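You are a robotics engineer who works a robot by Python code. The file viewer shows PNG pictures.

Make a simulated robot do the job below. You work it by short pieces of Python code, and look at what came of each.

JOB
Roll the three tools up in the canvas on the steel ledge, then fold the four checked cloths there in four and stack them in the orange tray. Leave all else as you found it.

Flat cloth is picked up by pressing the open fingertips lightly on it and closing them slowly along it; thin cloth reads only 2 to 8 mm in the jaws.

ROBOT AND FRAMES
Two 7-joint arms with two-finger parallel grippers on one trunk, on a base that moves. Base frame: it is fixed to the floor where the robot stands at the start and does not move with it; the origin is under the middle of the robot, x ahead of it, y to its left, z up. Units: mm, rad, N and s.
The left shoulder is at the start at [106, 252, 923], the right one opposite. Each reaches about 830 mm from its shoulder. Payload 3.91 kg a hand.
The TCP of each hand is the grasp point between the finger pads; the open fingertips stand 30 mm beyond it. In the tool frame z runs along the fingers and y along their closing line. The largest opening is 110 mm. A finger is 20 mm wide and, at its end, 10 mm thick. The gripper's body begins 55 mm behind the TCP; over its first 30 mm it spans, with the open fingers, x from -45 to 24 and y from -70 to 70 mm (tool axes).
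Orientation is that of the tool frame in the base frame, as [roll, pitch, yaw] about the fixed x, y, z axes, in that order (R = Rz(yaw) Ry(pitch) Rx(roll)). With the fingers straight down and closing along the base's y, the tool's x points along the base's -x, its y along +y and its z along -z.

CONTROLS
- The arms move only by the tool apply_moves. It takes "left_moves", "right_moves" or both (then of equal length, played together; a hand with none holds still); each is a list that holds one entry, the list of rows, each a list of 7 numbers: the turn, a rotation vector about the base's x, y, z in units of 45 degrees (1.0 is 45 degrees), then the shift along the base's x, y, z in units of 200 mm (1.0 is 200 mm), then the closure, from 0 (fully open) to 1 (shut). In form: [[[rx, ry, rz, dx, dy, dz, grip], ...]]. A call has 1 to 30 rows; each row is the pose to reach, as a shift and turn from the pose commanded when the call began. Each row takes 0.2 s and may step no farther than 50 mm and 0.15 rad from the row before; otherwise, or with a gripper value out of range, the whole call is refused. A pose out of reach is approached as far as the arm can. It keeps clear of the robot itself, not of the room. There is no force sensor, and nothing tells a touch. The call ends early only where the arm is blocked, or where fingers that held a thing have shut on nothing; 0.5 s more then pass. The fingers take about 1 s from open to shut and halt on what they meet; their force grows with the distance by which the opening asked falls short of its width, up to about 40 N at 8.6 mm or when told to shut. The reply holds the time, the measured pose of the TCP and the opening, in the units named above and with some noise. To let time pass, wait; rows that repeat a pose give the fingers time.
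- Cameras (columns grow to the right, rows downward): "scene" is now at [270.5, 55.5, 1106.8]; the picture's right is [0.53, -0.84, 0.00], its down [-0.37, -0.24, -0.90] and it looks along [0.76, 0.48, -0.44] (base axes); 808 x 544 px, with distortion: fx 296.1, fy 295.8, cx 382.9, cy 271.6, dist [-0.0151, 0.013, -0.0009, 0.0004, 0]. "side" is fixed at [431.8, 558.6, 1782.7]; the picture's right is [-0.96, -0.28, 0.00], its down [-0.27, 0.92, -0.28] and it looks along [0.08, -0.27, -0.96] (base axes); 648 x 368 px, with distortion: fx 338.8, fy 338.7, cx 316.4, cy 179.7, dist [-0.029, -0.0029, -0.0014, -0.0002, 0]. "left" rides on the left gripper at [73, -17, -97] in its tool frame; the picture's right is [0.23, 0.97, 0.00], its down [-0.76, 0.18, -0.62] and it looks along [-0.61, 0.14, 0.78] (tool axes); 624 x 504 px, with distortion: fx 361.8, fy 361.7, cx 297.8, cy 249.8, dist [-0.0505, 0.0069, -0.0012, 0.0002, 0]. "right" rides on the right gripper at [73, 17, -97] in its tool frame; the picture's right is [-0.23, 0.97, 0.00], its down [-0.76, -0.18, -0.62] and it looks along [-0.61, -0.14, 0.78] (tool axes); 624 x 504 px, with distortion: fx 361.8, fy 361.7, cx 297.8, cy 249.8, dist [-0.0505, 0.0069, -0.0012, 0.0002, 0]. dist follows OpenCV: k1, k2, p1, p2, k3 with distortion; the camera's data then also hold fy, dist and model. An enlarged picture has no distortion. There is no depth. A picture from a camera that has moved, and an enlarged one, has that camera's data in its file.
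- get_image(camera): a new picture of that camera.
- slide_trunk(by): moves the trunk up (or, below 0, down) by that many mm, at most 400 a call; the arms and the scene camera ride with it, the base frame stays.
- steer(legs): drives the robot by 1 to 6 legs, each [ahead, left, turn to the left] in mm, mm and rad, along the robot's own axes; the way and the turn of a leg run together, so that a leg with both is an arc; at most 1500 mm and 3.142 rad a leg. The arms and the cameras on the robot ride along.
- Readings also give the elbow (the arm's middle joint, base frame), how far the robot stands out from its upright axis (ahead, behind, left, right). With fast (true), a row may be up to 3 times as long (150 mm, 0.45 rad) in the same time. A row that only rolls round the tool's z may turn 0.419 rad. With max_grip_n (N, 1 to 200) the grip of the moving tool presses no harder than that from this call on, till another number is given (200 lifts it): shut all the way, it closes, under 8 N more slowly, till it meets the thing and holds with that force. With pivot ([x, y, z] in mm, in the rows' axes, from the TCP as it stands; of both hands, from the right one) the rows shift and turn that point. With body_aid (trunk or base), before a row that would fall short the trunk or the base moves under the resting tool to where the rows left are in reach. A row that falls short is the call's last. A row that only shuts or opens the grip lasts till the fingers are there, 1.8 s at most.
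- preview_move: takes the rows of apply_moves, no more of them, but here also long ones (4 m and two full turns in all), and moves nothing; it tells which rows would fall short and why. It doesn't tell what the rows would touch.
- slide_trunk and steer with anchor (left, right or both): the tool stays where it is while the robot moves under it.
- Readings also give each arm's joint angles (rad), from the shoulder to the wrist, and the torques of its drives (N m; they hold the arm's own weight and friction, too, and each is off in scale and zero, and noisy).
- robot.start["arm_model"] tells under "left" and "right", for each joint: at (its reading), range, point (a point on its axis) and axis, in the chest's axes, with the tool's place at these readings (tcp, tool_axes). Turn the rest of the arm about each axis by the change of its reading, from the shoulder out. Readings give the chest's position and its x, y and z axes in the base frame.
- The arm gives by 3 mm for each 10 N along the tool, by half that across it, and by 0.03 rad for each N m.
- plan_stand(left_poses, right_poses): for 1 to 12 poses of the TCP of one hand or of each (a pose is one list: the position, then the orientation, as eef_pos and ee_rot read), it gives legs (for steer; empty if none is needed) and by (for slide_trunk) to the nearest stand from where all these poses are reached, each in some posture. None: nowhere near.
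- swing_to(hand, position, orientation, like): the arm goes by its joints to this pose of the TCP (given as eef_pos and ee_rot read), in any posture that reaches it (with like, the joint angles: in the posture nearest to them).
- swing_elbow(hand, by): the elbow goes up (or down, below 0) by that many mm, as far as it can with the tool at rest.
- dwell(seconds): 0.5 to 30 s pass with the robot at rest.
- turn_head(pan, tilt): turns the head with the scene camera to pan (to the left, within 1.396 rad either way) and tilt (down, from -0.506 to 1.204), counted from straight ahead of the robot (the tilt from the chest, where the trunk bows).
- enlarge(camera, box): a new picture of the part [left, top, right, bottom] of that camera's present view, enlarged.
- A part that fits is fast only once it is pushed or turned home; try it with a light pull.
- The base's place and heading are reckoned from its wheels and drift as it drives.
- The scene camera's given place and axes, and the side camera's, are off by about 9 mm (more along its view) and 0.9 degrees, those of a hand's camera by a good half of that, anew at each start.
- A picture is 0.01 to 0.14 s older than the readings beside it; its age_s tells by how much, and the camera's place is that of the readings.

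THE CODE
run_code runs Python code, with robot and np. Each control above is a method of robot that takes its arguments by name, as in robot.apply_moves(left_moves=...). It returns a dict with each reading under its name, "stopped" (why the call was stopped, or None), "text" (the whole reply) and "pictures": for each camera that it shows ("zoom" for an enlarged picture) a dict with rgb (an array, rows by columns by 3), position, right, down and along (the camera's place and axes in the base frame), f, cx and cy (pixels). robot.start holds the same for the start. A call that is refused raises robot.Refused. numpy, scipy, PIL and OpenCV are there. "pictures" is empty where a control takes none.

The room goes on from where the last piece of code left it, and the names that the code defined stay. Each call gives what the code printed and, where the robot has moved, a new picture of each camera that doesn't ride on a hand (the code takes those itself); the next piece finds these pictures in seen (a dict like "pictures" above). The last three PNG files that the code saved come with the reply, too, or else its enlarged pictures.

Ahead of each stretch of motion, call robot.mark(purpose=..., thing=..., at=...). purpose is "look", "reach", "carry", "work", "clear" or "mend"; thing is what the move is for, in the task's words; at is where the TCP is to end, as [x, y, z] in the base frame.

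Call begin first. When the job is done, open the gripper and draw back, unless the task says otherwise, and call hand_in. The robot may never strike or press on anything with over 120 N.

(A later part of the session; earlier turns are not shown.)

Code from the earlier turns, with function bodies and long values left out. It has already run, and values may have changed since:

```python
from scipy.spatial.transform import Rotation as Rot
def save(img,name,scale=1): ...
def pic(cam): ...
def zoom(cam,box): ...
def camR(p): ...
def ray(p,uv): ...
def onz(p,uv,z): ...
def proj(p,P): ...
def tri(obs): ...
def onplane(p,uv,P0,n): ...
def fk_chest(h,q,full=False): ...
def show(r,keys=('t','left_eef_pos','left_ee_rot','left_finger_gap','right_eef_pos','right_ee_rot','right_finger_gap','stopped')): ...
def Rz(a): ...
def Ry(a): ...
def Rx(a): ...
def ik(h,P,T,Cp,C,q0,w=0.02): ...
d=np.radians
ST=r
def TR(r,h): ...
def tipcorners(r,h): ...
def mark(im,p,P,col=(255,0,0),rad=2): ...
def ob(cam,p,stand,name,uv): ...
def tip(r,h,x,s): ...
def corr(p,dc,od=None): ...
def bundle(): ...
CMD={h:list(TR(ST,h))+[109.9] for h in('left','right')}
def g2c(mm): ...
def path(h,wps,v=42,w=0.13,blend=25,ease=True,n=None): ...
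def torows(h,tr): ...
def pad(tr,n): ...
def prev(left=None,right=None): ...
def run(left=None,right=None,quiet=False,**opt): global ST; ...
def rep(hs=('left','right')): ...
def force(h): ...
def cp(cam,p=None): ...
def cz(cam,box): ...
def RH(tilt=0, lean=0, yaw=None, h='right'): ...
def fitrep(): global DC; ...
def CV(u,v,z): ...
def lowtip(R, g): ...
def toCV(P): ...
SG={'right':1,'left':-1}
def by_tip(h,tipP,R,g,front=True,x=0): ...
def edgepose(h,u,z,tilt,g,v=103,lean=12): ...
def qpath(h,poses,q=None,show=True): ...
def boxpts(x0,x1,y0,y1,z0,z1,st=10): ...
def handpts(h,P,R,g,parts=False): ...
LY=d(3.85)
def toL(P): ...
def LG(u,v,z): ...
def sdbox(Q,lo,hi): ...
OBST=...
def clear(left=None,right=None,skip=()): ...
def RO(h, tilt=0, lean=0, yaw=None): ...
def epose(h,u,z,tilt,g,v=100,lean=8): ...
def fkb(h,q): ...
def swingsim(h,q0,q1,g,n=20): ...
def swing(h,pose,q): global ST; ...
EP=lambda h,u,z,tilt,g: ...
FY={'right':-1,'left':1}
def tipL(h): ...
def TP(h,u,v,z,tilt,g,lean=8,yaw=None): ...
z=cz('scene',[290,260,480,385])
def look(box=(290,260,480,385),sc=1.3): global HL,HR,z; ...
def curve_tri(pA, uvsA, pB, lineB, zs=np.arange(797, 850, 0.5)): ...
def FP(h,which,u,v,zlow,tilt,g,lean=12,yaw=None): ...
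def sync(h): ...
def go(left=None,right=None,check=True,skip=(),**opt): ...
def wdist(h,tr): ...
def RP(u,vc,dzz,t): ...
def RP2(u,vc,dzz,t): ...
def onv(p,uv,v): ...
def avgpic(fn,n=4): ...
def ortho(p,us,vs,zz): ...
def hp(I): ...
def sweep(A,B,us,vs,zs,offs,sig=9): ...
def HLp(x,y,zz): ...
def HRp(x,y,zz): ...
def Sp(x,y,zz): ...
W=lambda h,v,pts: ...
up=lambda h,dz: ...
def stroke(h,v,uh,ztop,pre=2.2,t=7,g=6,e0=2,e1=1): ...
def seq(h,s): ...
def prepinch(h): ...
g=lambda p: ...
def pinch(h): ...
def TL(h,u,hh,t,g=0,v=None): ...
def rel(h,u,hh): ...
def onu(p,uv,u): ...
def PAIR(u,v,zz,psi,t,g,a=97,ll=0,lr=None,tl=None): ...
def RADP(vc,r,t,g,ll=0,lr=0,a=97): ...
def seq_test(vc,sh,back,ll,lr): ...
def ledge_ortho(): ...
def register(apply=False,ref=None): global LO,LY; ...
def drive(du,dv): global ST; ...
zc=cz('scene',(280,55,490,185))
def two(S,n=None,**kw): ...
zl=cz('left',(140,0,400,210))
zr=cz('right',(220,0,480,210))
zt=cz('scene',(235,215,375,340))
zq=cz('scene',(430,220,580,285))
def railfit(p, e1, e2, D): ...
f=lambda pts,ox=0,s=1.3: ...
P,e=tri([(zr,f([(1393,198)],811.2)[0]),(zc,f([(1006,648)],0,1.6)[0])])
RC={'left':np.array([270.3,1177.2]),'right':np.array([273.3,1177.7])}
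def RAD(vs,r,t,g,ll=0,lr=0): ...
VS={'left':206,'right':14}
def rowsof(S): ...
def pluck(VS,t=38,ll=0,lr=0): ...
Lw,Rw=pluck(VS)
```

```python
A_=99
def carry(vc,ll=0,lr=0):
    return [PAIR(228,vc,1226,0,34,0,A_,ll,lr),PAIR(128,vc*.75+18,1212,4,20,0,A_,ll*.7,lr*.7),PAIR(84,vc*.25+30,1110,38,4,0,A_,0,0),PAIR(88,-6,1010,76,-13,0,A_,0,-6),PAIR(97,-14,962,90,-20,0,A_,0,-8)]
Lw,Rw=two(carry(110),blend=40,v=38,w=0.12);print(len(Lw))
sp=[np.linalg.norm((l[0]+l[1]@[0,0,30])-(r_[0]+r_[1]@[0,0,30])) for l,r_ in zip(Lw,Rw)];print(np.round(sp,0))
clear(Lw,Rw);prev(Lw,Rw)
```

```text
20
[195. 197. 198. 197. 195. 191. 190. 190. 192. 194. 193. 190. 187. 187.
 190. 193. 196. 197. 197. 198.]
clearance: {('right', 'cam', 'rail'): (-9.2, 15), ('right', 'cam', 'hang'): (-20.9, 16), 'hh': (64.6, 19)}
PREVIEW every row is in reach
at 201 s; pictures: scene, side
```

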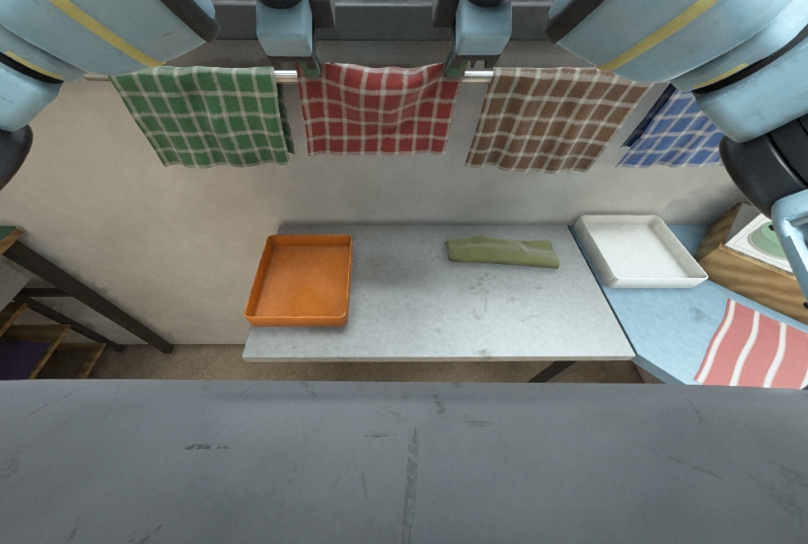

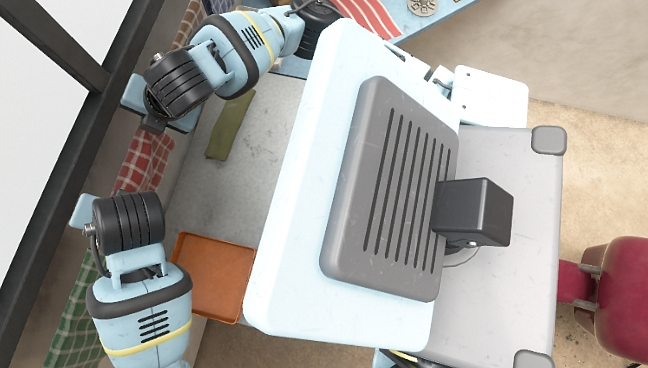

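```python
OBST.pop('hang',None)
OBST.update({'green':([256,260,1030],[292,500,1190]),'brown':([256,-275,1030],[292,-36,1190]),'blue':([256,-552,1030],[292,-312,1190])})
PK=['u','v','z','psi','t','g','a','ll','lr']
def PP(p): return PAIR(*p)
def ppath(W,v=40,w=0.125,blend=0.8,n=None,e0=.55,e1=.4,slow=None):
    W=np.array(W,float);K=[PP(p) for p in W]
    L=np.array([max(max(np.linalg.norm(b[h][0]-a[h][0])/v,Rot.from_matrix(b[h][1]@a[h][1].T).magnitude()/w,1e-3) for h in SG) for a,b in zip(K,K[1:])])
    if slow is not None: L=L*np.array(slow)
    s=np.r_[0,np.cumsum(L)];tot=s[-1]
    if n is None: n=int(np.ceil(tot+(1-e0)+(1-e1)+.1))
    sp=np.ones(n);sp[0]=e0;sp[-1]=e1
    if n>5 and e1<.8: sp[-2]=.8
    t=np.cumsum(sp)/sp.sum();S=[]
    for u in np.clip(t*tot,0,tot):
        b=min(blend,u,tot-u);us=np.linspace(u-b,u+b,9)
        p=[np.interp(us,s,W[:,i]).mean() for i in range(9)];p[5]=np.interp(u,s,W[:,5]);S.append(PP(p))
    return rowsof(S)
def curpair(psi,t,ll,lr):
    a,b=tipL('left'),tipL('right');c=(a+b)/2
    return [c[0],c[1],c[2],psi,t,CMD['left'][2],np.linalg.norm((a-b)[:2])/2,ll,lr]
HANGP=[97,-12,958,90,-20,0,A_,0,-9]
def carry(vc,ll=0,lr=0,t=38):
    return [curpair(0,t,ll,lr),[228,vc,1224,0,34,0,A_,ll,lr],[125,vc*.75+18,1208,3,20,0,A_,ll*.7,lr*.7],[76,vc*.25+30,1095,32,4,0,A_,0,-4],[76,12,995,66,-12,0,A_,0,-11],HANGP]
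Lw,Rw=ppath(carry(110));print(len(Lw))
clear(Lw,Rw);prev(Lw,Rw);print(wdist('left',Lw),wdist('right',Rw))
```

```text
19
clearance: {('right', 'cam', 'rail'): (8.3, 14), ('right', 'cam', 'brown'): (-3.2, 15), 'hh': (54.6, 14)}
PREVIEW every row is in reach
[494. 487. 473. 459. 448. 439. 431. 424. 418. 417. 417. 417. 417. 417.
 418. 422. 426. 430. 433.] [496. 488. 473. 459. 452. 452. 452. 453. 457. 464. 473. 480. 485. 489.
 494. 502. 509. 513. 515.]
at 201 s; pictures: scene, side
```

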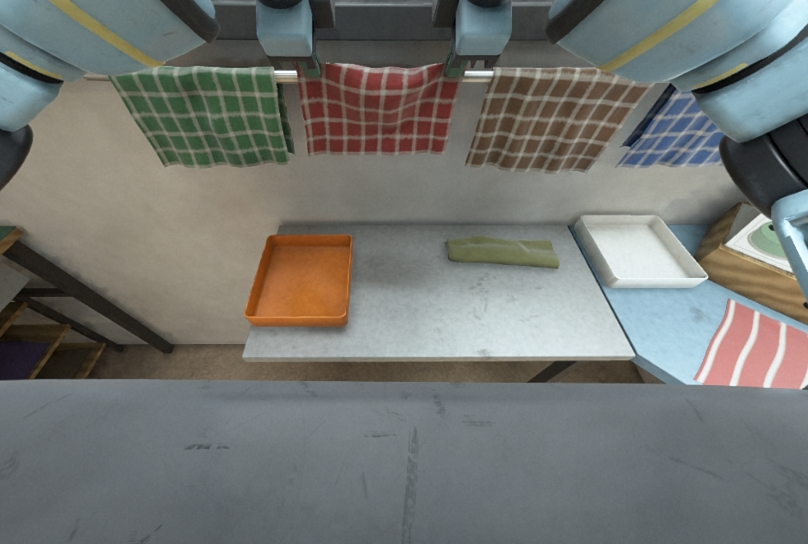

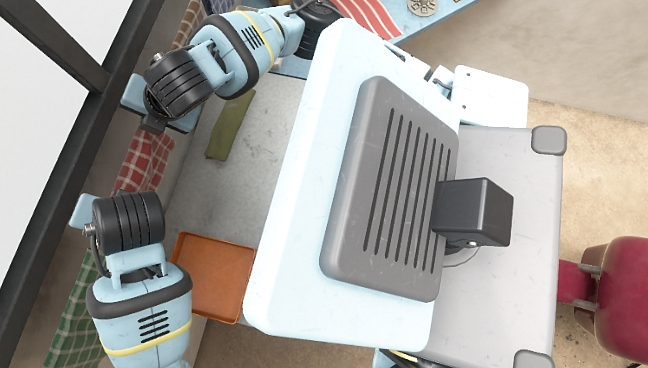

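```python
def carry(vc,ll=0,lr=0,t=38):
    return [curpair(0,t,ll,lr),[228,vc,1224,0,34,0,A_,ll,lr],[120,vc*.75+18,1206,3,20,0,A_,ll*.7,lr*.7],[62,vc*.25+32,1090,32,4,0,A_,0,-4],[58,18,998,66,-12,0,A_,0,-11],[74,-2,968,83,-18,0,A_,0,-11],HANGP]
Lw,Rw=ppath(carry(110));print(len(Lw))
import io,contextlib
def minclear(Lw,Rw,skip=()):
    b=io.StringIO()
    with contextlib.redirect_stdout(b): clear(Lw,Rw,skip)
    s=b.getvalue();print(s.strip());return min(v[0] for k,v in eval(s[len('clearance:'):]).items())
if minclear(Lw,Rw)>12:
    robot.mark(purpose='carry',thing='red checked cloth',at=Rw[-1][0].round().tolist())
    r=go(Lw,Rw,check=False)
    look((300,200,520,370))
```

```text
19
clearance: {('right', 'cam', 'brown'): (10.7, 16), 'hh': (53.2, 15)}
at 201 s; pictures: none, as the robot has not moved
```

```python
robot.mark(purpose='carry',thing='red checked cloth',at=Rw[-1][0].round().tolist())
r=go(Lw,Rw,check=False)
look((300,200,520,370))
```

```text
PREVIEW every row is in reach
t=204.8 left pos [555.4 333.5 986.3] err [ 0.3  -0.1   0.11] rot err [-0.1 -0.  -0.2] gap 2.3 q [ 1.99  0.1  -1.68  1.85  1.52 -1.11  1.78] elbow [559.0, 705.0, 1199.2] F [ 2.9  5.9 30.8]
t=204.8 right pos [747.9 346.4 985.2] err [-0.08 -0.   -0.64] rot err [ 0.1 -0.3 -0.1] gap 2.6 q [ 1.98  0.29 -1.7   1.47  1.33 -1.71 -2.01] elbow [583.1, 131.1, 1194.1] F [-1.6 -2.1 40.1]
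at 206 s; pictures: scene, side, a.png, b.png
```

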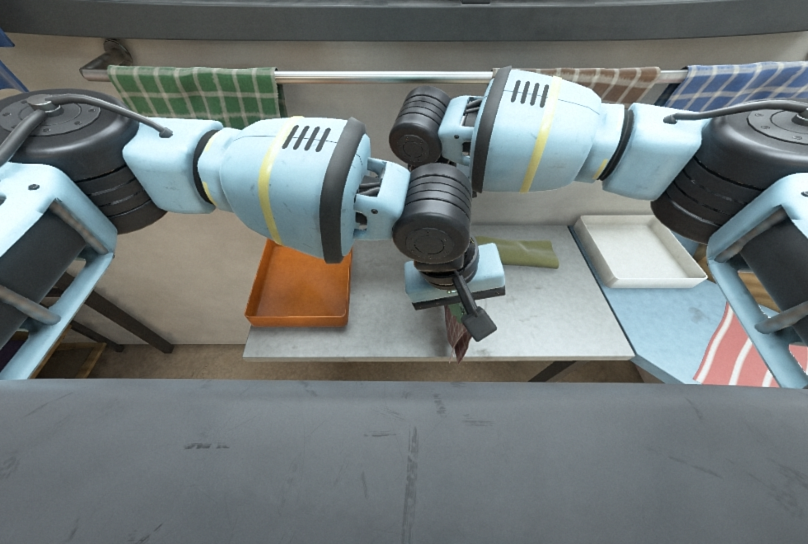

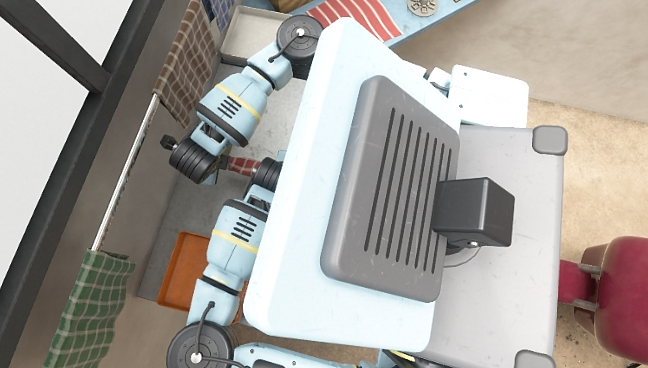

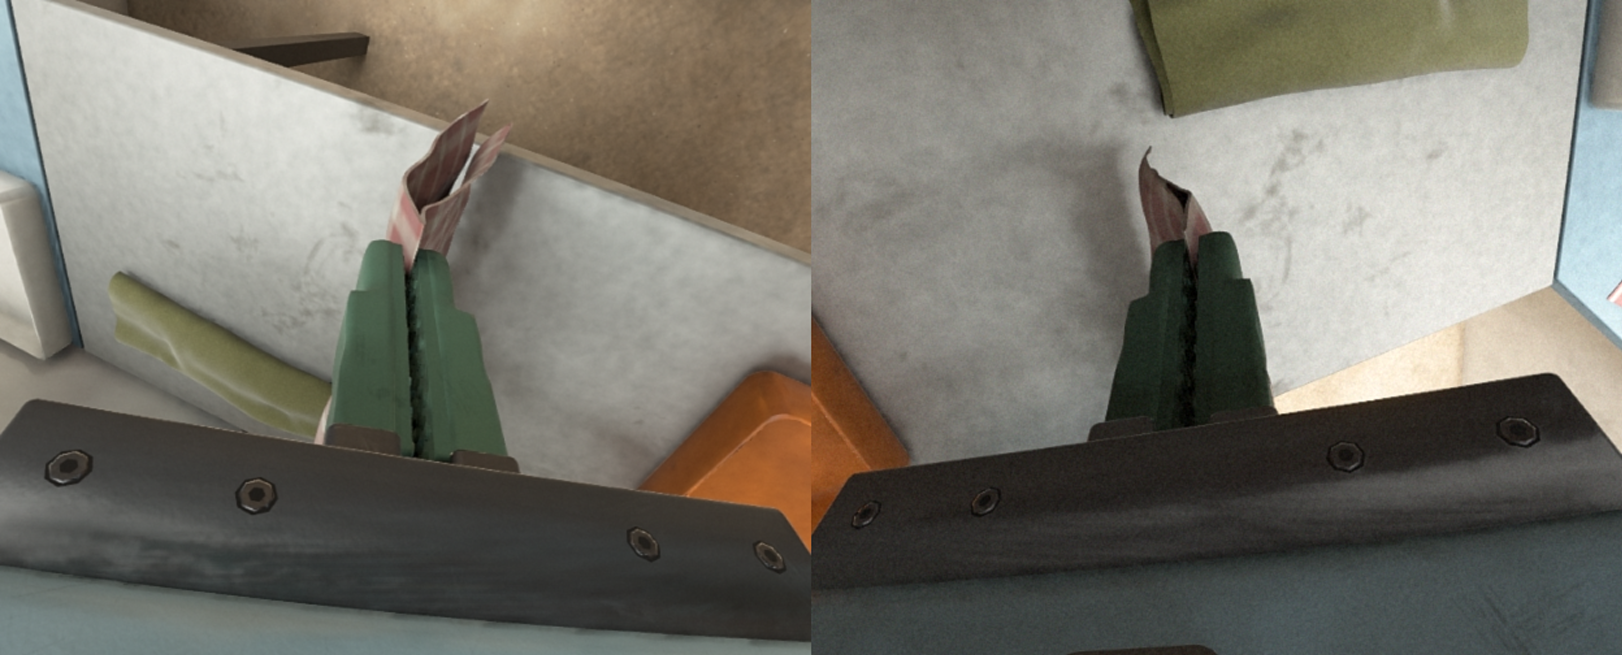

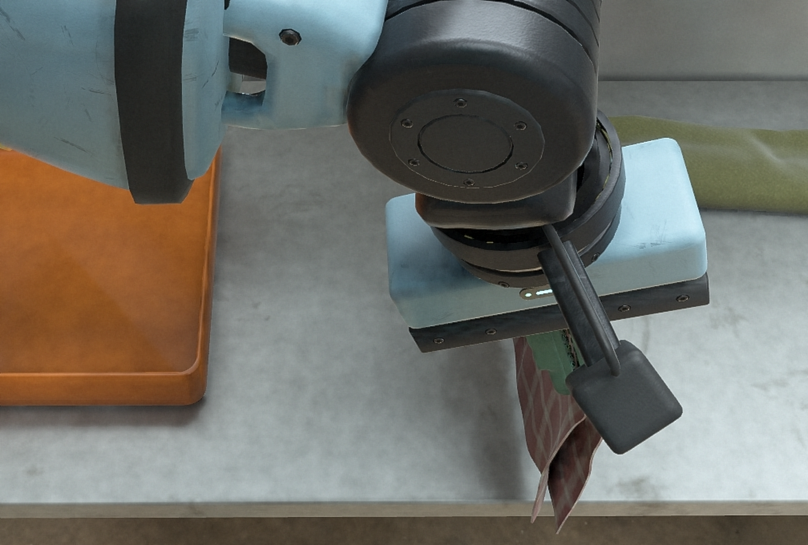

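```python
for a,b in(((532,522),(513,125)),((557,534),(487,100))):
    P,e=tri([(z,a),(HL,(b[0]/1.3,b[1]/1.3))]);print(toL(P).round(1),np.round(e,1))
print(HRp(1150,147,822),HLp(421,212,962))
```

```text
[[-35.6  -1.5 865. ]] [2.5 2.5]
[[-39.  -16.4 854.4]] [2.1 2.1]
[219. -33. 822.] [-25. -11. 962.]
at 206 s; pictures: none, as the robot has not moved
```

```python
UC=99
def lay(uc=UC,ve=135):
    return [[uc,ve-128,934,90,-21,0,A_,0,-9],[uc,ve-60,862,90,-24,0,A_,0,-10],[uc,ve-14,820,90,-24,0,A_,0,-11],[uc,ve,812,90,-24,0,A_,0,-11]]
Lw,Rw=ppath([HANGP]+lay(),v=26);print(len(Lw))
robot.mark(purpose='carry',thing='red checked cloth',at=Rw[-1][0].round().tolist())
r=go(Lw,Rw)
look((300,220,520,380))
```

```text
10
clearance: {('right', 'fing', 'ledge'): (9.2, 9), ('right', 'fing', 'trayR'): (13.3, 9), ('left', 'fing', 'ledge'): (10.9, 9), 'hh': (53.2, 9)}
PREVIEW every row is in reach
t=208.4 left pos [546.5 482.7 839.5] err [-0.64  0.35  0.09] rot err [ 0.2  0.  -0. ] gap 2.3 q [ 1.77  0.54 -1.95  2.06  1.17 -0.83  1.64] elbow [511.1, 845.9, 1122.0] F [ 4.7  5.3 27.7]
t=208.4 right pos [738.5 494.8 838.8] err [-0.5  -0.18 -0.1 ] rot err [ 0. -0.  0.] gap 2.6 q [ 1.7  -0.28 -1.84  0.78  1.18 -1.55 -2.05] elbow [547.0, 314.9, 1102.0] F [ 3.6  2.7 37.6]
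at 208 s; pictures: scene, side, a.png, b.png
```

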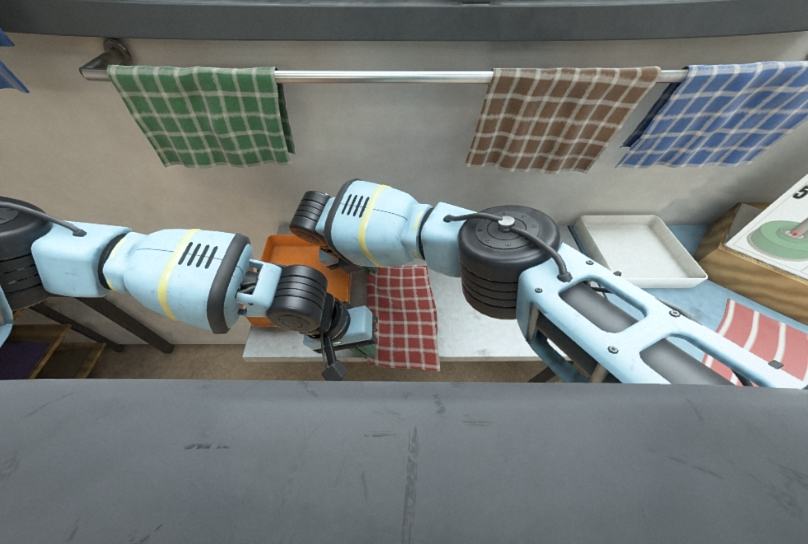

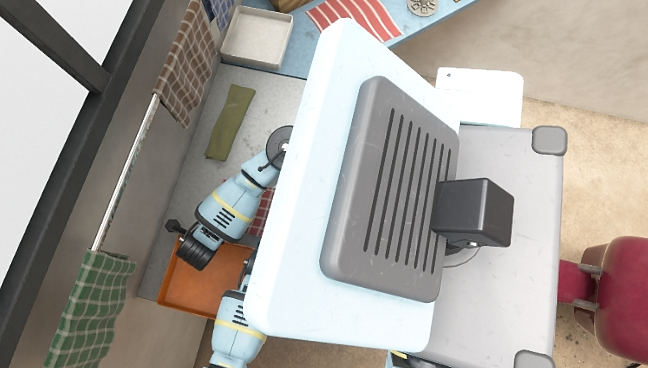

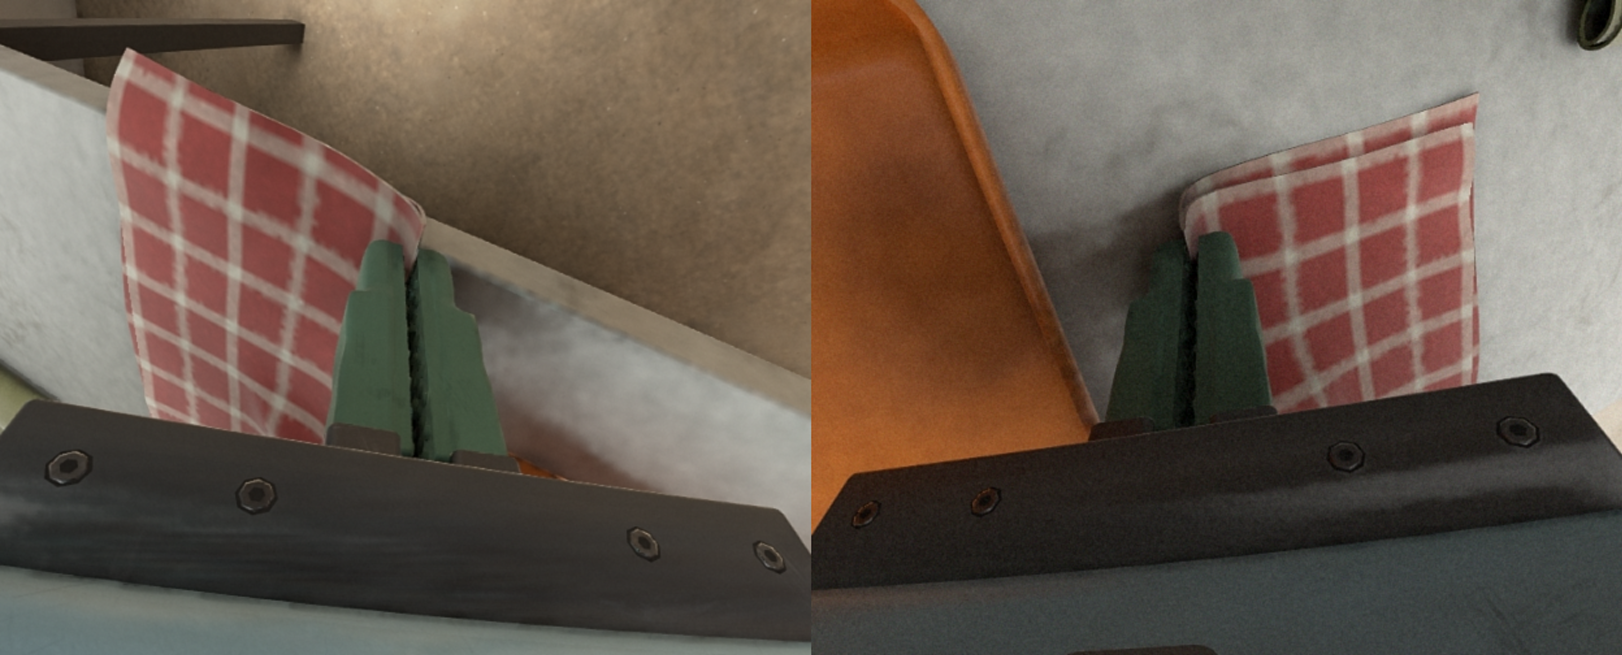

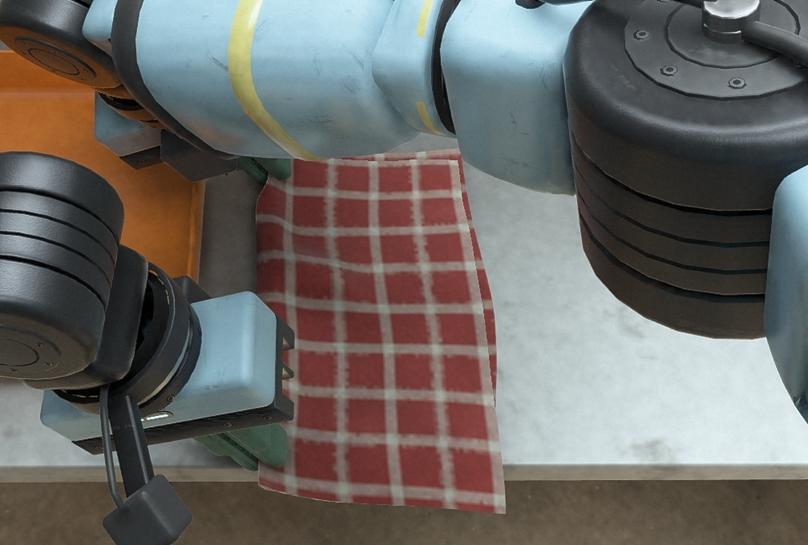

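```python
LAYEND=lay()[-1]
def release_to_edge(p,vc=75,a=55):
    r1=list(p);r1[5]=16;r1[2]+=3
    r2=list(p);r2[5]=19;r2[2]+=24;r2[1]+=3
    L1,R1=rowsof([PP(r1)])
    L2,R2=ppath([r1,r2,[90,p[1]+3,872,82,-16,24,97,0,-9],[48,108,890,50,8,32,82,5,2],[-14,82,848,12,44,40,60,10,10],[-38,vc,803,0,58,42,a,12,12]],e0=.8)
    return L1+L2,R1+R2
Lw,Rw=release_to_edge(LAYEND);print(len(Lw),wdist('left',Lw),wdist('right',Rw))
if minclear(Lw,Rw)>2:
    robot.mark(purpose='reach',thing='red checked cloth',at=Rw[-1][0].round().tolist())
    r=go(Lw,Rw,check=False)
    look((300,220,520,380))
```

```text
21 [379. 369. 364. 362. 362. 361. 358. 355. 351. 346. 341. 336. 331. 325.
 321. 317. 315. 318. 326. 336. 342.] [615. 606. 592. 575. 557. 536. 514. 490. 464. 435. 406. 376. 348. 322.
 299. 281. 270. 269. 280. 295. 304.]
clearance: {('right', 'fing', 'ledge'): (8.9, 0), ('right', 'fing', 'trayR'): (6.5, 0), ('left', 'fing', 'ledge'): (10.7, 0), 'hh': (50.4, 20)}
PREVIEW every row is in reach
t=213.1 left pos [485.  467.6 819. ] err [-0.12  0.4   0.45] rot err [ 0.2 -0.2  0.1] gap 42.0 q [ 1.75 -0.19 -2.56  2.21  0.19 -1.9   1.15] elbow [541.9, 620.0, 1096.9] F [-0.1  5.  37.9]
t=213.1 right pos [493.5 345.3 818.1] err [ 0.19  0.3  -0.45] rot err [-0.1  0.1 -0.1] gap 41.8 q [ 0.88  0.71 -1.75  2.35 -0.64 -1.48  0.07] elbow [388.0, -8.1, 943.9] F [ -1.1 -10.5  24.4]
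at 213 s; pictures: scene, side, a.png, b.png
```

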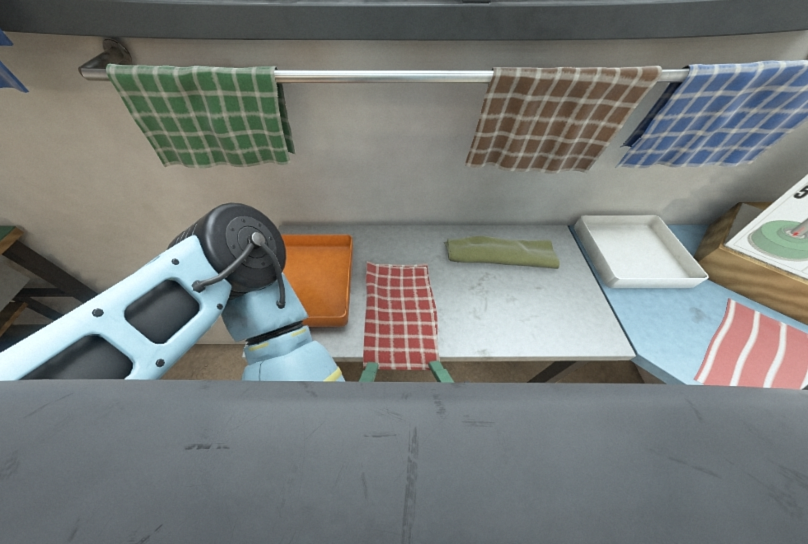

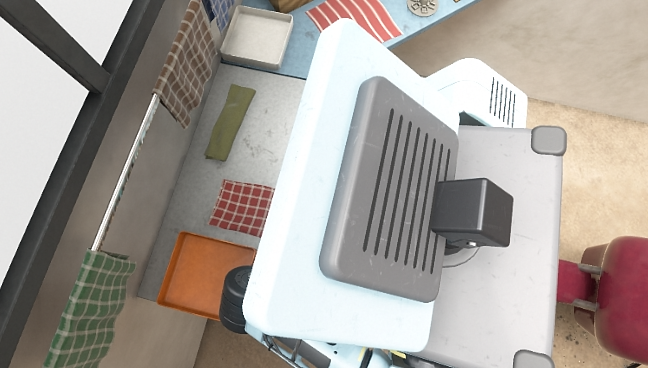

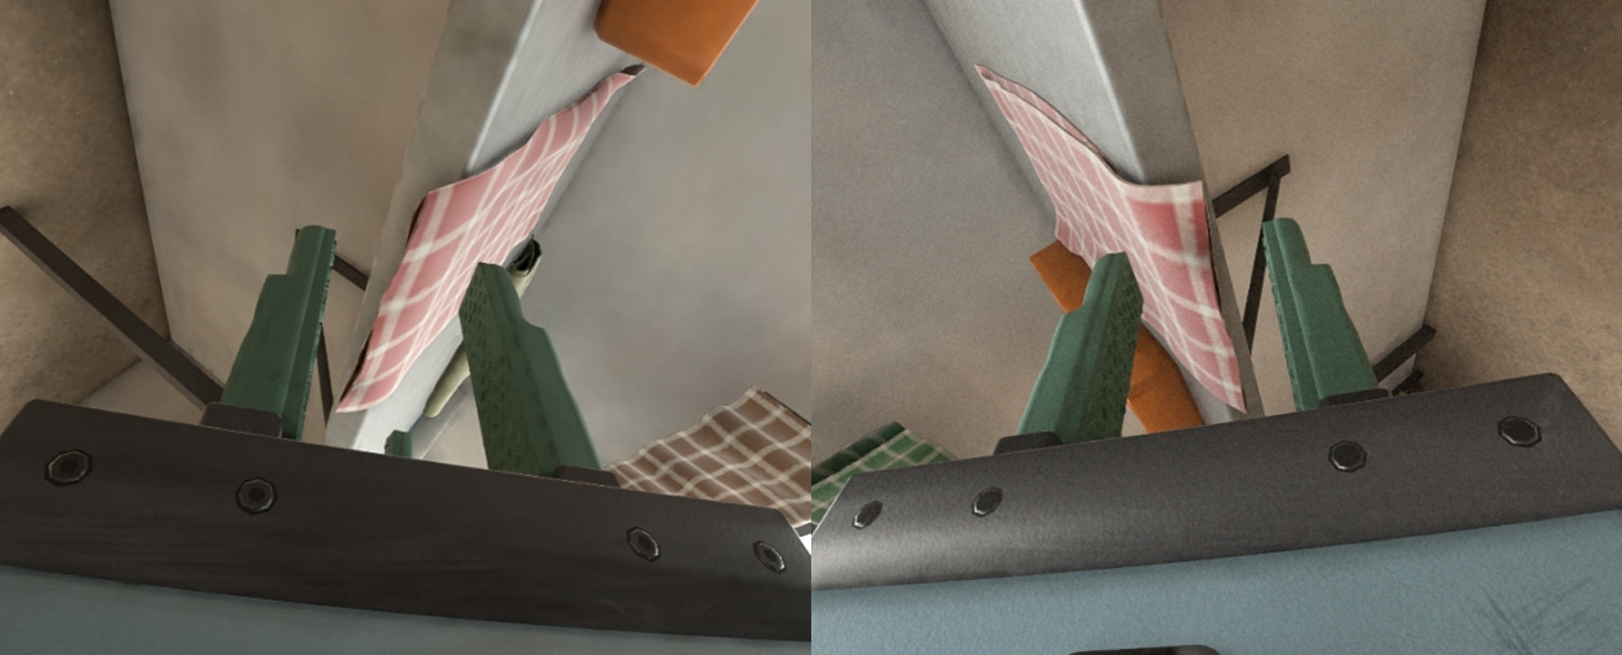

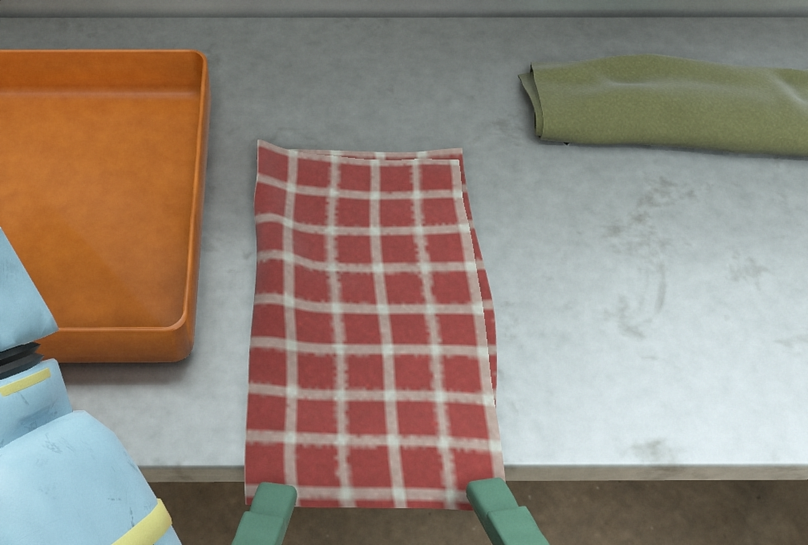

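```python
hl=lambda x,y:(HL,(x/1.3,y/1.3));hr=lambda x,y:(HR,((x-811.2)/1.3,y/1.3))
P,e=tri([hl(428,192),hr(1246,411),(z,(246,505))]);print('near L',toL(P).round(1),np.round(e,1))
P,e=tri([hl(338,411),hr(1201,181)]);print('near R',toL(P).round(1),np.round(e,1))
print('far',Sp(258,141,803),Sp(462,149,799),Sp(459,160,801),'sides',Sp(246,465,800),Sp(502,465,800))
# ledge edge as each hand camera sees it
print('edge by left',HLp(505,70,797),HLp(470,168,797),'by right',HRp(1105,85,797),HRp(1138,175,797))
zl=cz('left',(220,90,420,330));zr=cz('right',(200,90,400,330));save(np.hstack([zl['rgb'],zr['rgb']]),'a.png',1.5)
```

```text
near L [[-21.  146.7 795.1]] [1.6 0.6 1.8]
near R [[-21.9   2.1 788.7]] [1.6 1.6]
far [229. 145. 803.] [225.   3. 799.] [214.   6. 801.] sides [ -2. 146. 800.] [ -2.   2. 800.]
edge by left [  3. 181. 797.] [  9. 146. 797.] by right [  4. -27. 797.] [  5.   6. 797.]
at 213 s; pictures: a.png
```

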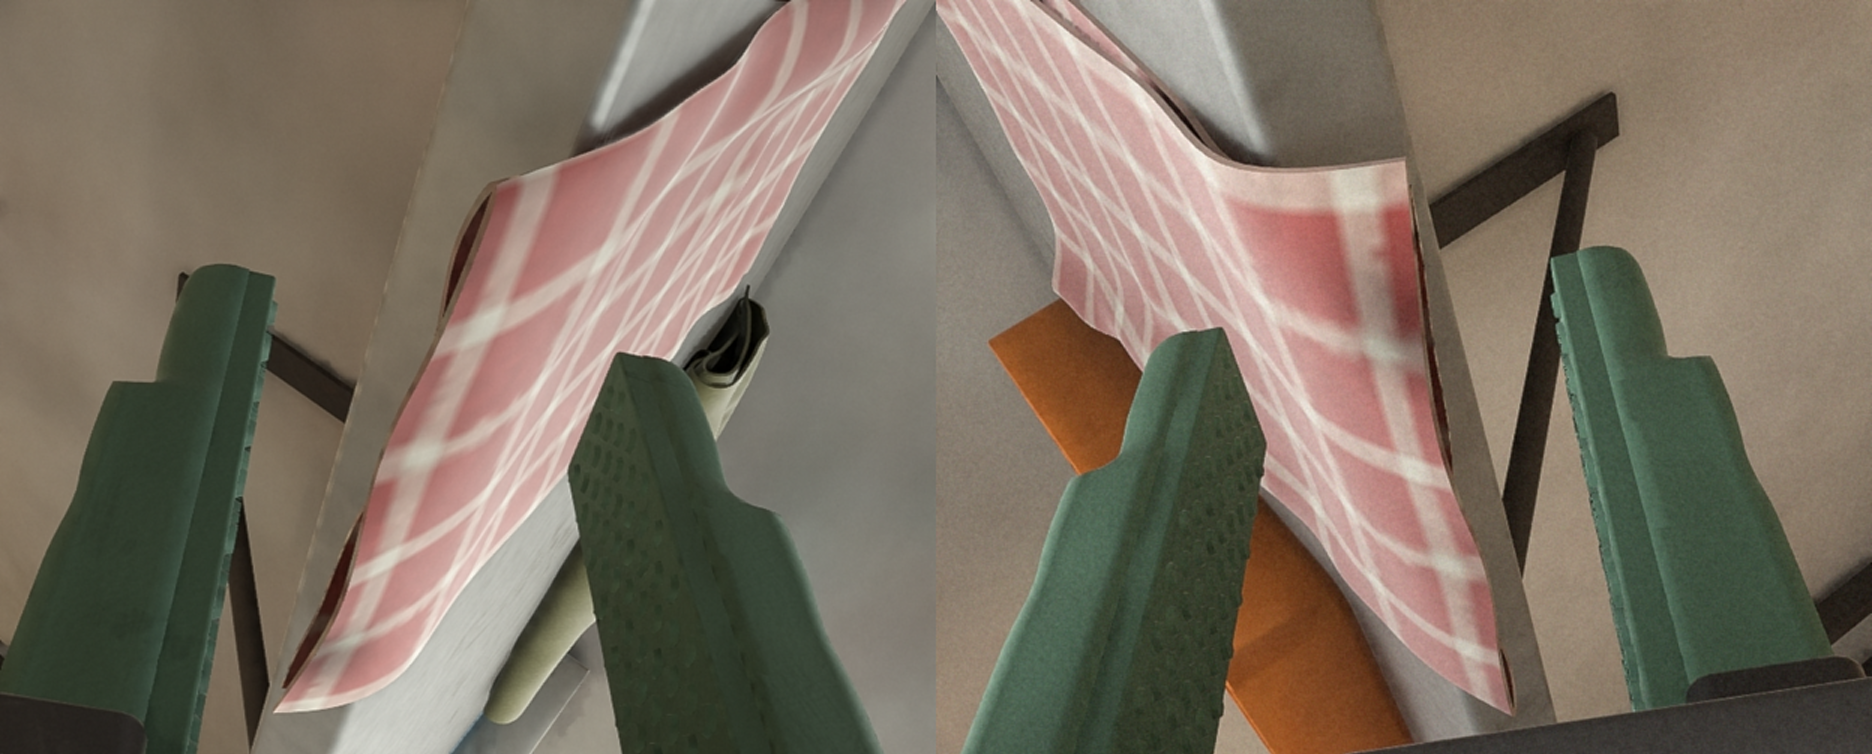

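```python
def EG(u,zz,g_,vs,t=58,le=12):
    out={}
    for h in SG:
        R=RO(h,t,le);out[h]=(LG(u,vs[h],zz+(1 if h=='left' else 0))-R@np.array([0,-FY[h]*g_/2,30]),R,g_)
    return out
def edge_grasp(vs,u=-3):
    return rowsof([EG(*p,vs) for p in((-36,775,46),(-15,770,48),(u-1,772,47),(u,784,33),(u,794,16),(u,797,0),(u,798,0))])
Lw,Rw=edge_grasp({'left':128,'right':20})
robot.mark(purpose='reach',thing='red checked cloth',at=Rw[-1][0].round().tolist())
r=go(Lw,Rw,max_grip_n=200)
look((300,220,520,380))
```

```text
clearance: {('right', 'fing', 'ledge'): (1.2, 4), ('left', 'fing', 'ledge'): (1.2, 4), 'hh': (48.5, 0)}
PREVIEW every row is in reach
t=214.8 left pos [527.2 468.5 804.3] err [  7.02   0.95 -10.25] rot err [-0.1  0.3 -0.2] gap 30.7 q [ 1.65  0.04 -2.42  2.13 -0.02 -1.77  0.87] elbow [538.0, 696.2, 1065.0] F [-6.3 10.3 61.5]
t=214.8 right pos [535.4 347.4 803.6] err [ 7.17  0.06 -9.95] rot err [0.1 0.1 0.2] gap 31.9 q [ 0.94  0.71 -1.71  2.25 -0.56 -1.37  0.1 ] elbow [403.9, -7.0, 952.9] F [ -9.3 -15.5  49.3]
RESYNC left t: 214.8
left_eef_pos: [527.2, 468.5, 804.3]
left_ee_rot: [2.124, 0.112, 1.457]
left_finger_gap: 30.7
left_joint angles: [1.649, 0.045, -2.421, 2.128, -0.017, -1.772, 0.871]
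left_joint torques: [16.37, -2.62, 9.22, 5.92, -2.77, -4.1, -0.02]
left_elbow: [538.0, 696.2, 1065.0]
right_eef_pos: [535.4, 3
RESYNC right t: 214.8
left_eef_pos: [527.2, 468.5, 804.3]
left_ee_rot: [2.124, 0.112, 1.457]
left_finger_gap: 30.7
left_joint angles: [1.649, 0.045, -2.421, 2.128, -0.017, -1.772, 0.871]
left_joint torques: [16.37, -2.62, 9.22, 5.92, -2.77, -4.1, -0.02]
left_elbow: [538.0, 696.2, 1065.0]
right_eef_pos: [535.4, 3
at 216 s; pictures: scene, side, a.png, b.png
```

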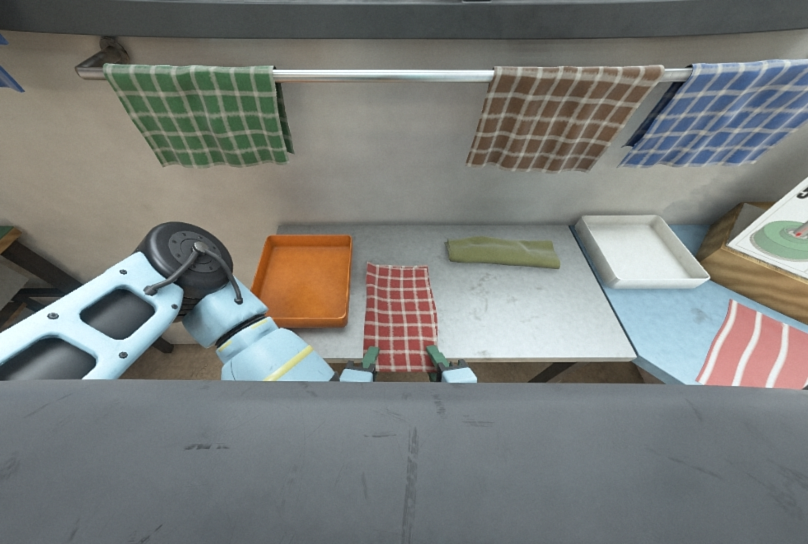

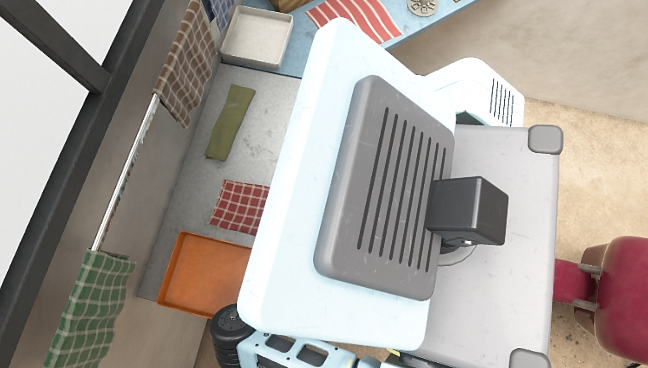

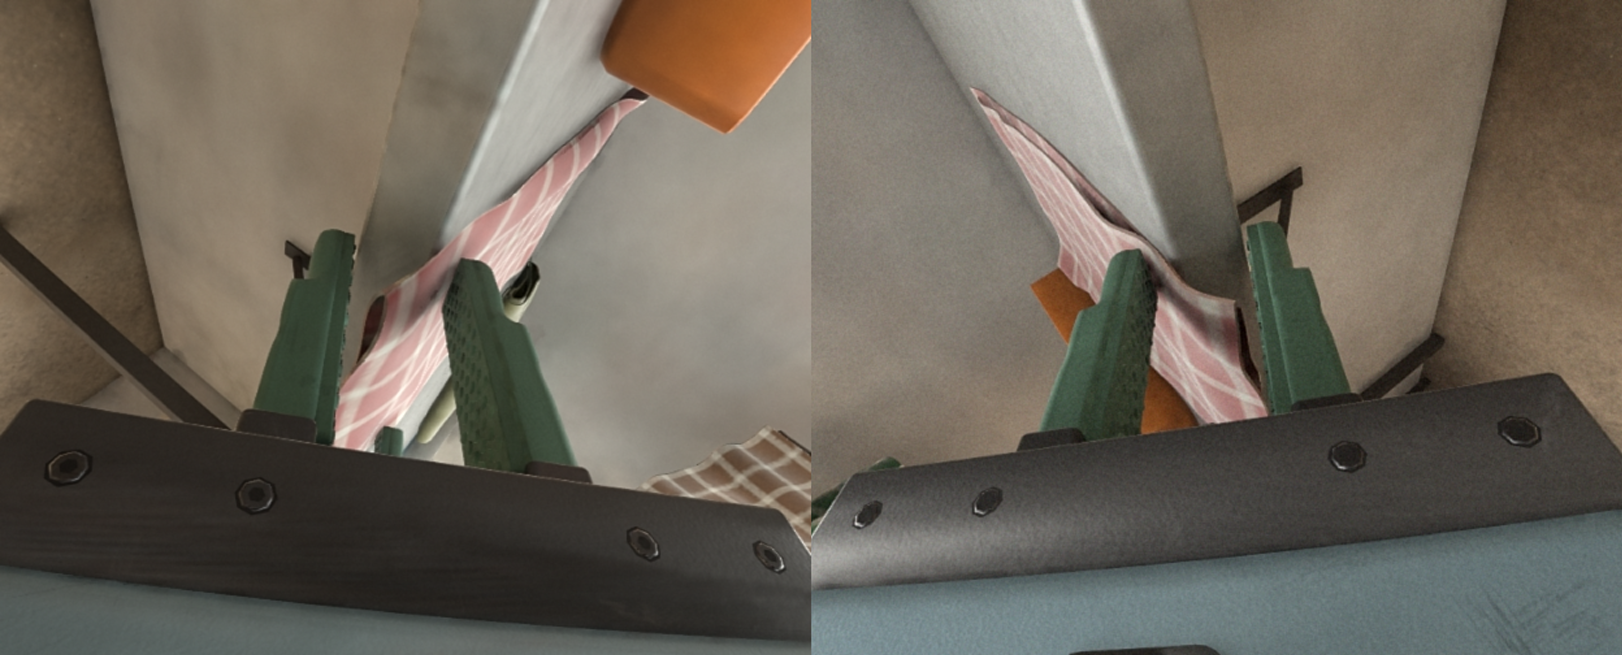

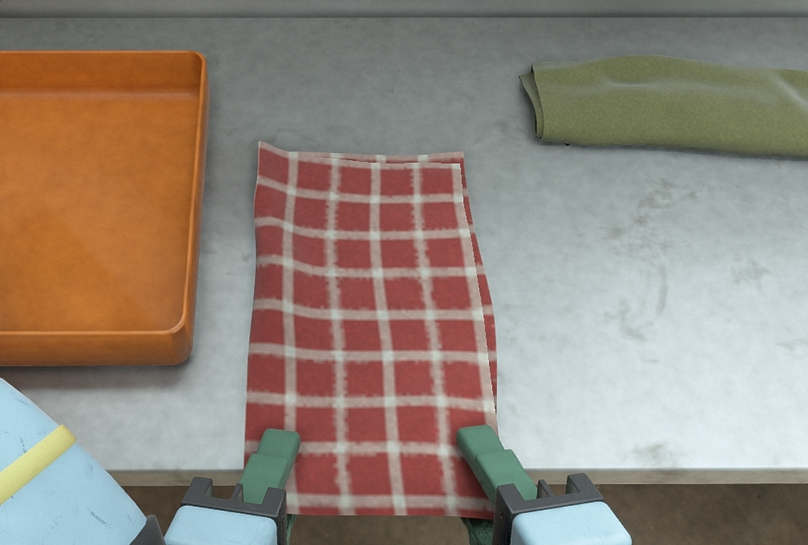

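```python
for h in SG:
    P,R=TR(ST,h);print(h,'lower tip',toL(P+R@np.array([0,-FY[h]*ST[h+'_finger_gap']/2,30])).round(1))
vs={'left':128,'right':20}
Lw,Rw=rowsof([EG(*p,vs) for p in((-8,771,44),(-11,775,44),(-10,787,33),(-9,795,18),(-7,799,4),(-7,799,0))])
robot.mark(purpose='mend',thing='red checked cloth',at=Rw[-1][0].round().tolist())
r=go(Lw,Rw)
look((300,220,520,380))
```

```text
right lower tip [[ -4.4  19.7 774.5]]
left lower tip [[ -4.2 128.4 775.7]]
clearance: {('right', 'fing', 'ledge'): (5.3, 4), ('left', 'fing', 'ledge'): (5.6, 4), 'hh': (48.5, 1)}
PREVIEW every row is in reach
t=218.2 left pos [508.5 466.3 826.1] err [-7.69 -0.98 10.55] rot err [ 0.2 -0.3  0. ] gap 2.6 q [ 1.53  0.15 -2.29  2.19 -0.13 -1.84  0.67] elbow [520.0, 726.0, 1033.1] F [ 1.3  7.1 30.8]
t=218.2 right pos [516.5 346.9 824. ] err [-7.74 -0.17  9.45] rot err [ 0.  -0.1 -0.2] gap 2.6 q [ 0.92  0.72 -1.71  2.33 -0.58 -1.44  0.07] elbow [399.9, -8.0, 952.9] F [-1.  -9.3 21.4]
RESYNC left t: 218.2
left_eef_pos: [508.5, 466.3, 826.1]
left_ee_rot: [2.114, 0.107, 1.459]
left_finger_gap: 2.6
left_joint angles: [1.527, 0.148, -2.285, 2.194, -0.127, -1.845, 0.667]
left_joint torques: [10.2, -0.73, 4.68, 2.68, -0.51, -0.61, 0.1]
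left_elbow: [520.0, 726.0, 1033.1]
right_eef_pos: [516.5, 346.
RESYNC right t: 218.2
left_eef_pos: [508.5, 466.3, 826.1]
left_ee_rot: [2.114, 0.107, 1.459]
left_finger_gap: 2.6
left_joint angles: [1.527, 0.148, -2.285, 2.194, -0.127, -1.845, 0.667]
left_joint torques: [10.2, -0.73, 4.68, 2.68, -0.51, -0.61, 0.1]
left_elbow: [520.0, 726.0, 1033.1]
right_eef_pos: [516.5, 346.
at 218 s; pictures: scene, side, a.png, b.png
```

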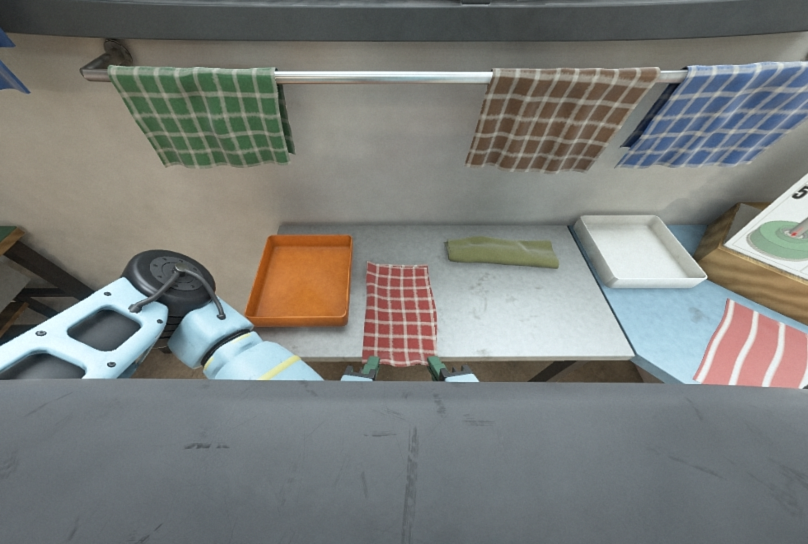

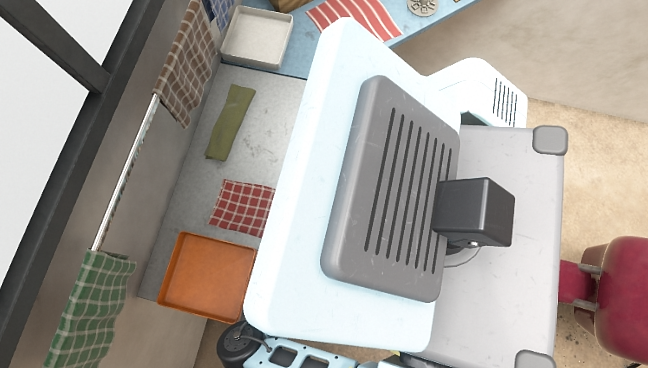

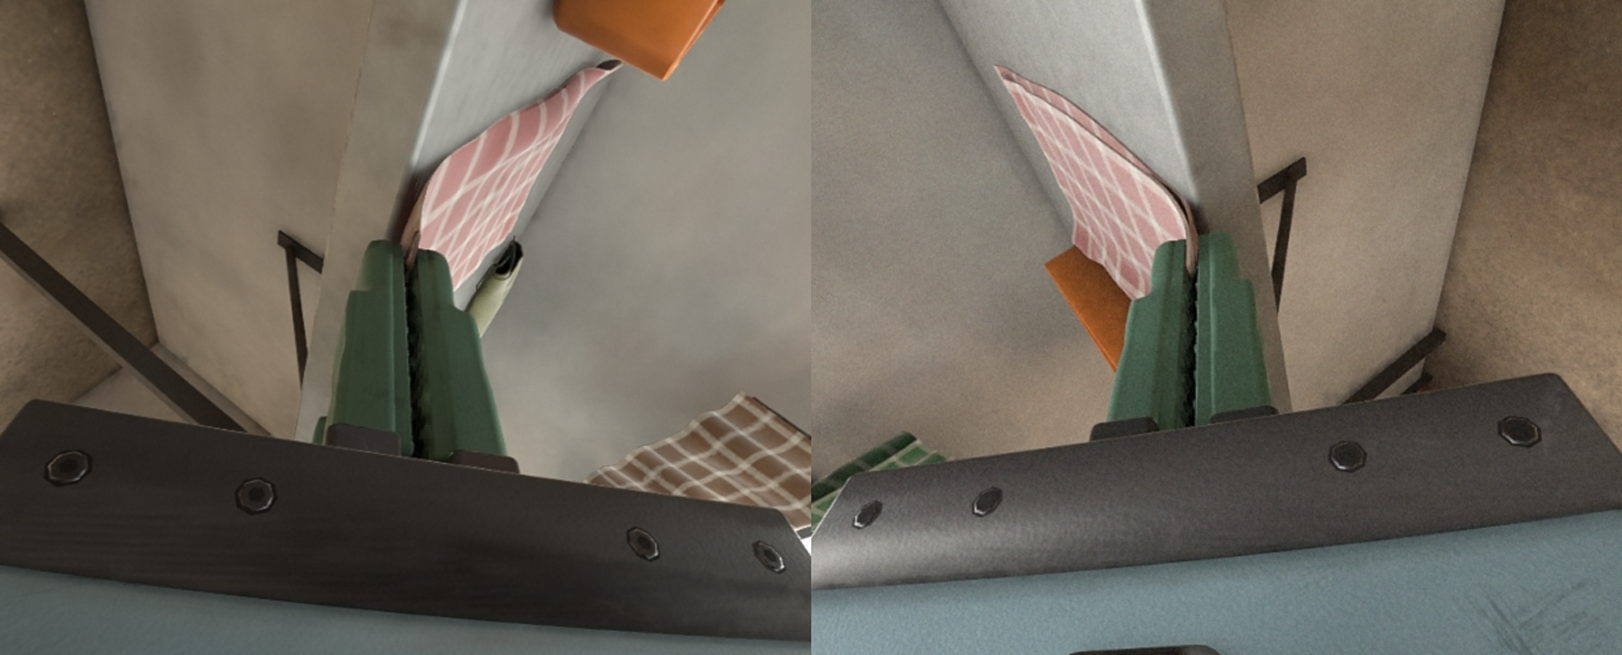

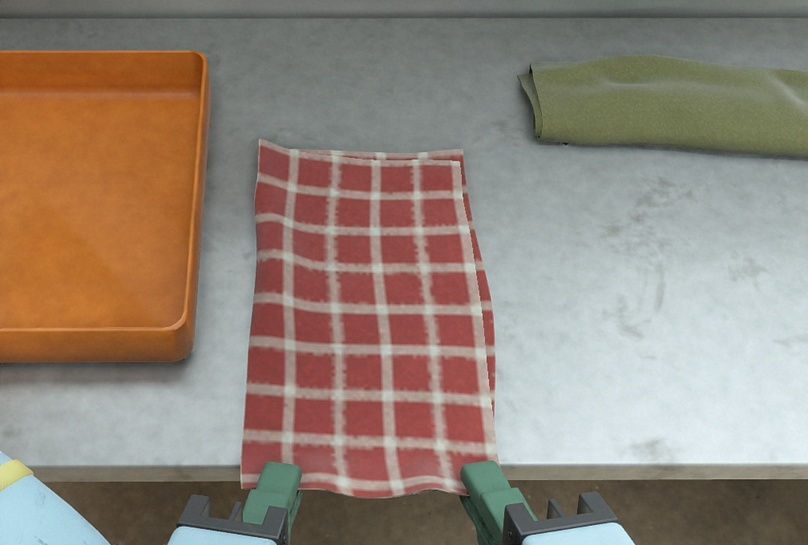

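```python
def go(left=None,right=None,check=True,skip=(),**opt):
    if check: clear(left,right,skip)
    r=prev(left,right)
    if 'every row is in reach' not in r['text']:
        print('NOT RUN');return None
    r=run(left,right,**opt)
    for h,tr in(('left',left),('right',right)):
        if tr and np.linalg.norm(TR(r,h)[0]-CMD[h][0])>9: print('LARGE ERROR',h,r['text'][:200])
    return r
TV=281
def lift(a,vc):
    return [curpair(0,58,12,12),[6,vc+1,862,0,50,0,a,12,12],[52,vc+8,965,0,37,0,a,12,12],[92,vc+26,1080,0,26,0,a,12,12],[100,205,1092,0,25,0,a,12,12],[97,TV,1085,0,25,0,a,12,12],[97,TV,1054,0,25,0,a,12,12]]
Lw,Rw=ppath(lift(54,74),v=38);print(len(Lw),wdist('left',Lw),wdist('right',Rw))
if minclear(Lw,Rw)>2:
    robot.mark(purpose='carry',thing='red checked cloth',at=Rw[-1][0].round().tolist())
    r=go(Lw,Rw,check=False)
    look((200,170,420,340))
```

```text
15 [330. 308. 296. 292. 298. 308. 324. 344. 352. 345. 338. 333. 327. 323.
 320.] [290. 267. 255. 255. 265. 282. 305. 333. 359. 381. 405. 428. 448. 456.
 454.]
clearance: {'hh': (48.0, 0)}
PREVIEW right hand would fall short: row 4 (row 4: joint 4 at its end (1 is at the shoulder); short by 38.0 mm and 0.07 rad; another posture of the arm reaches the last pose; with body_aid the robot looks for a place from which the rows are in reach)
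NOT RUN
at 218 s; pictures: scene, side, a.png, b.png
```

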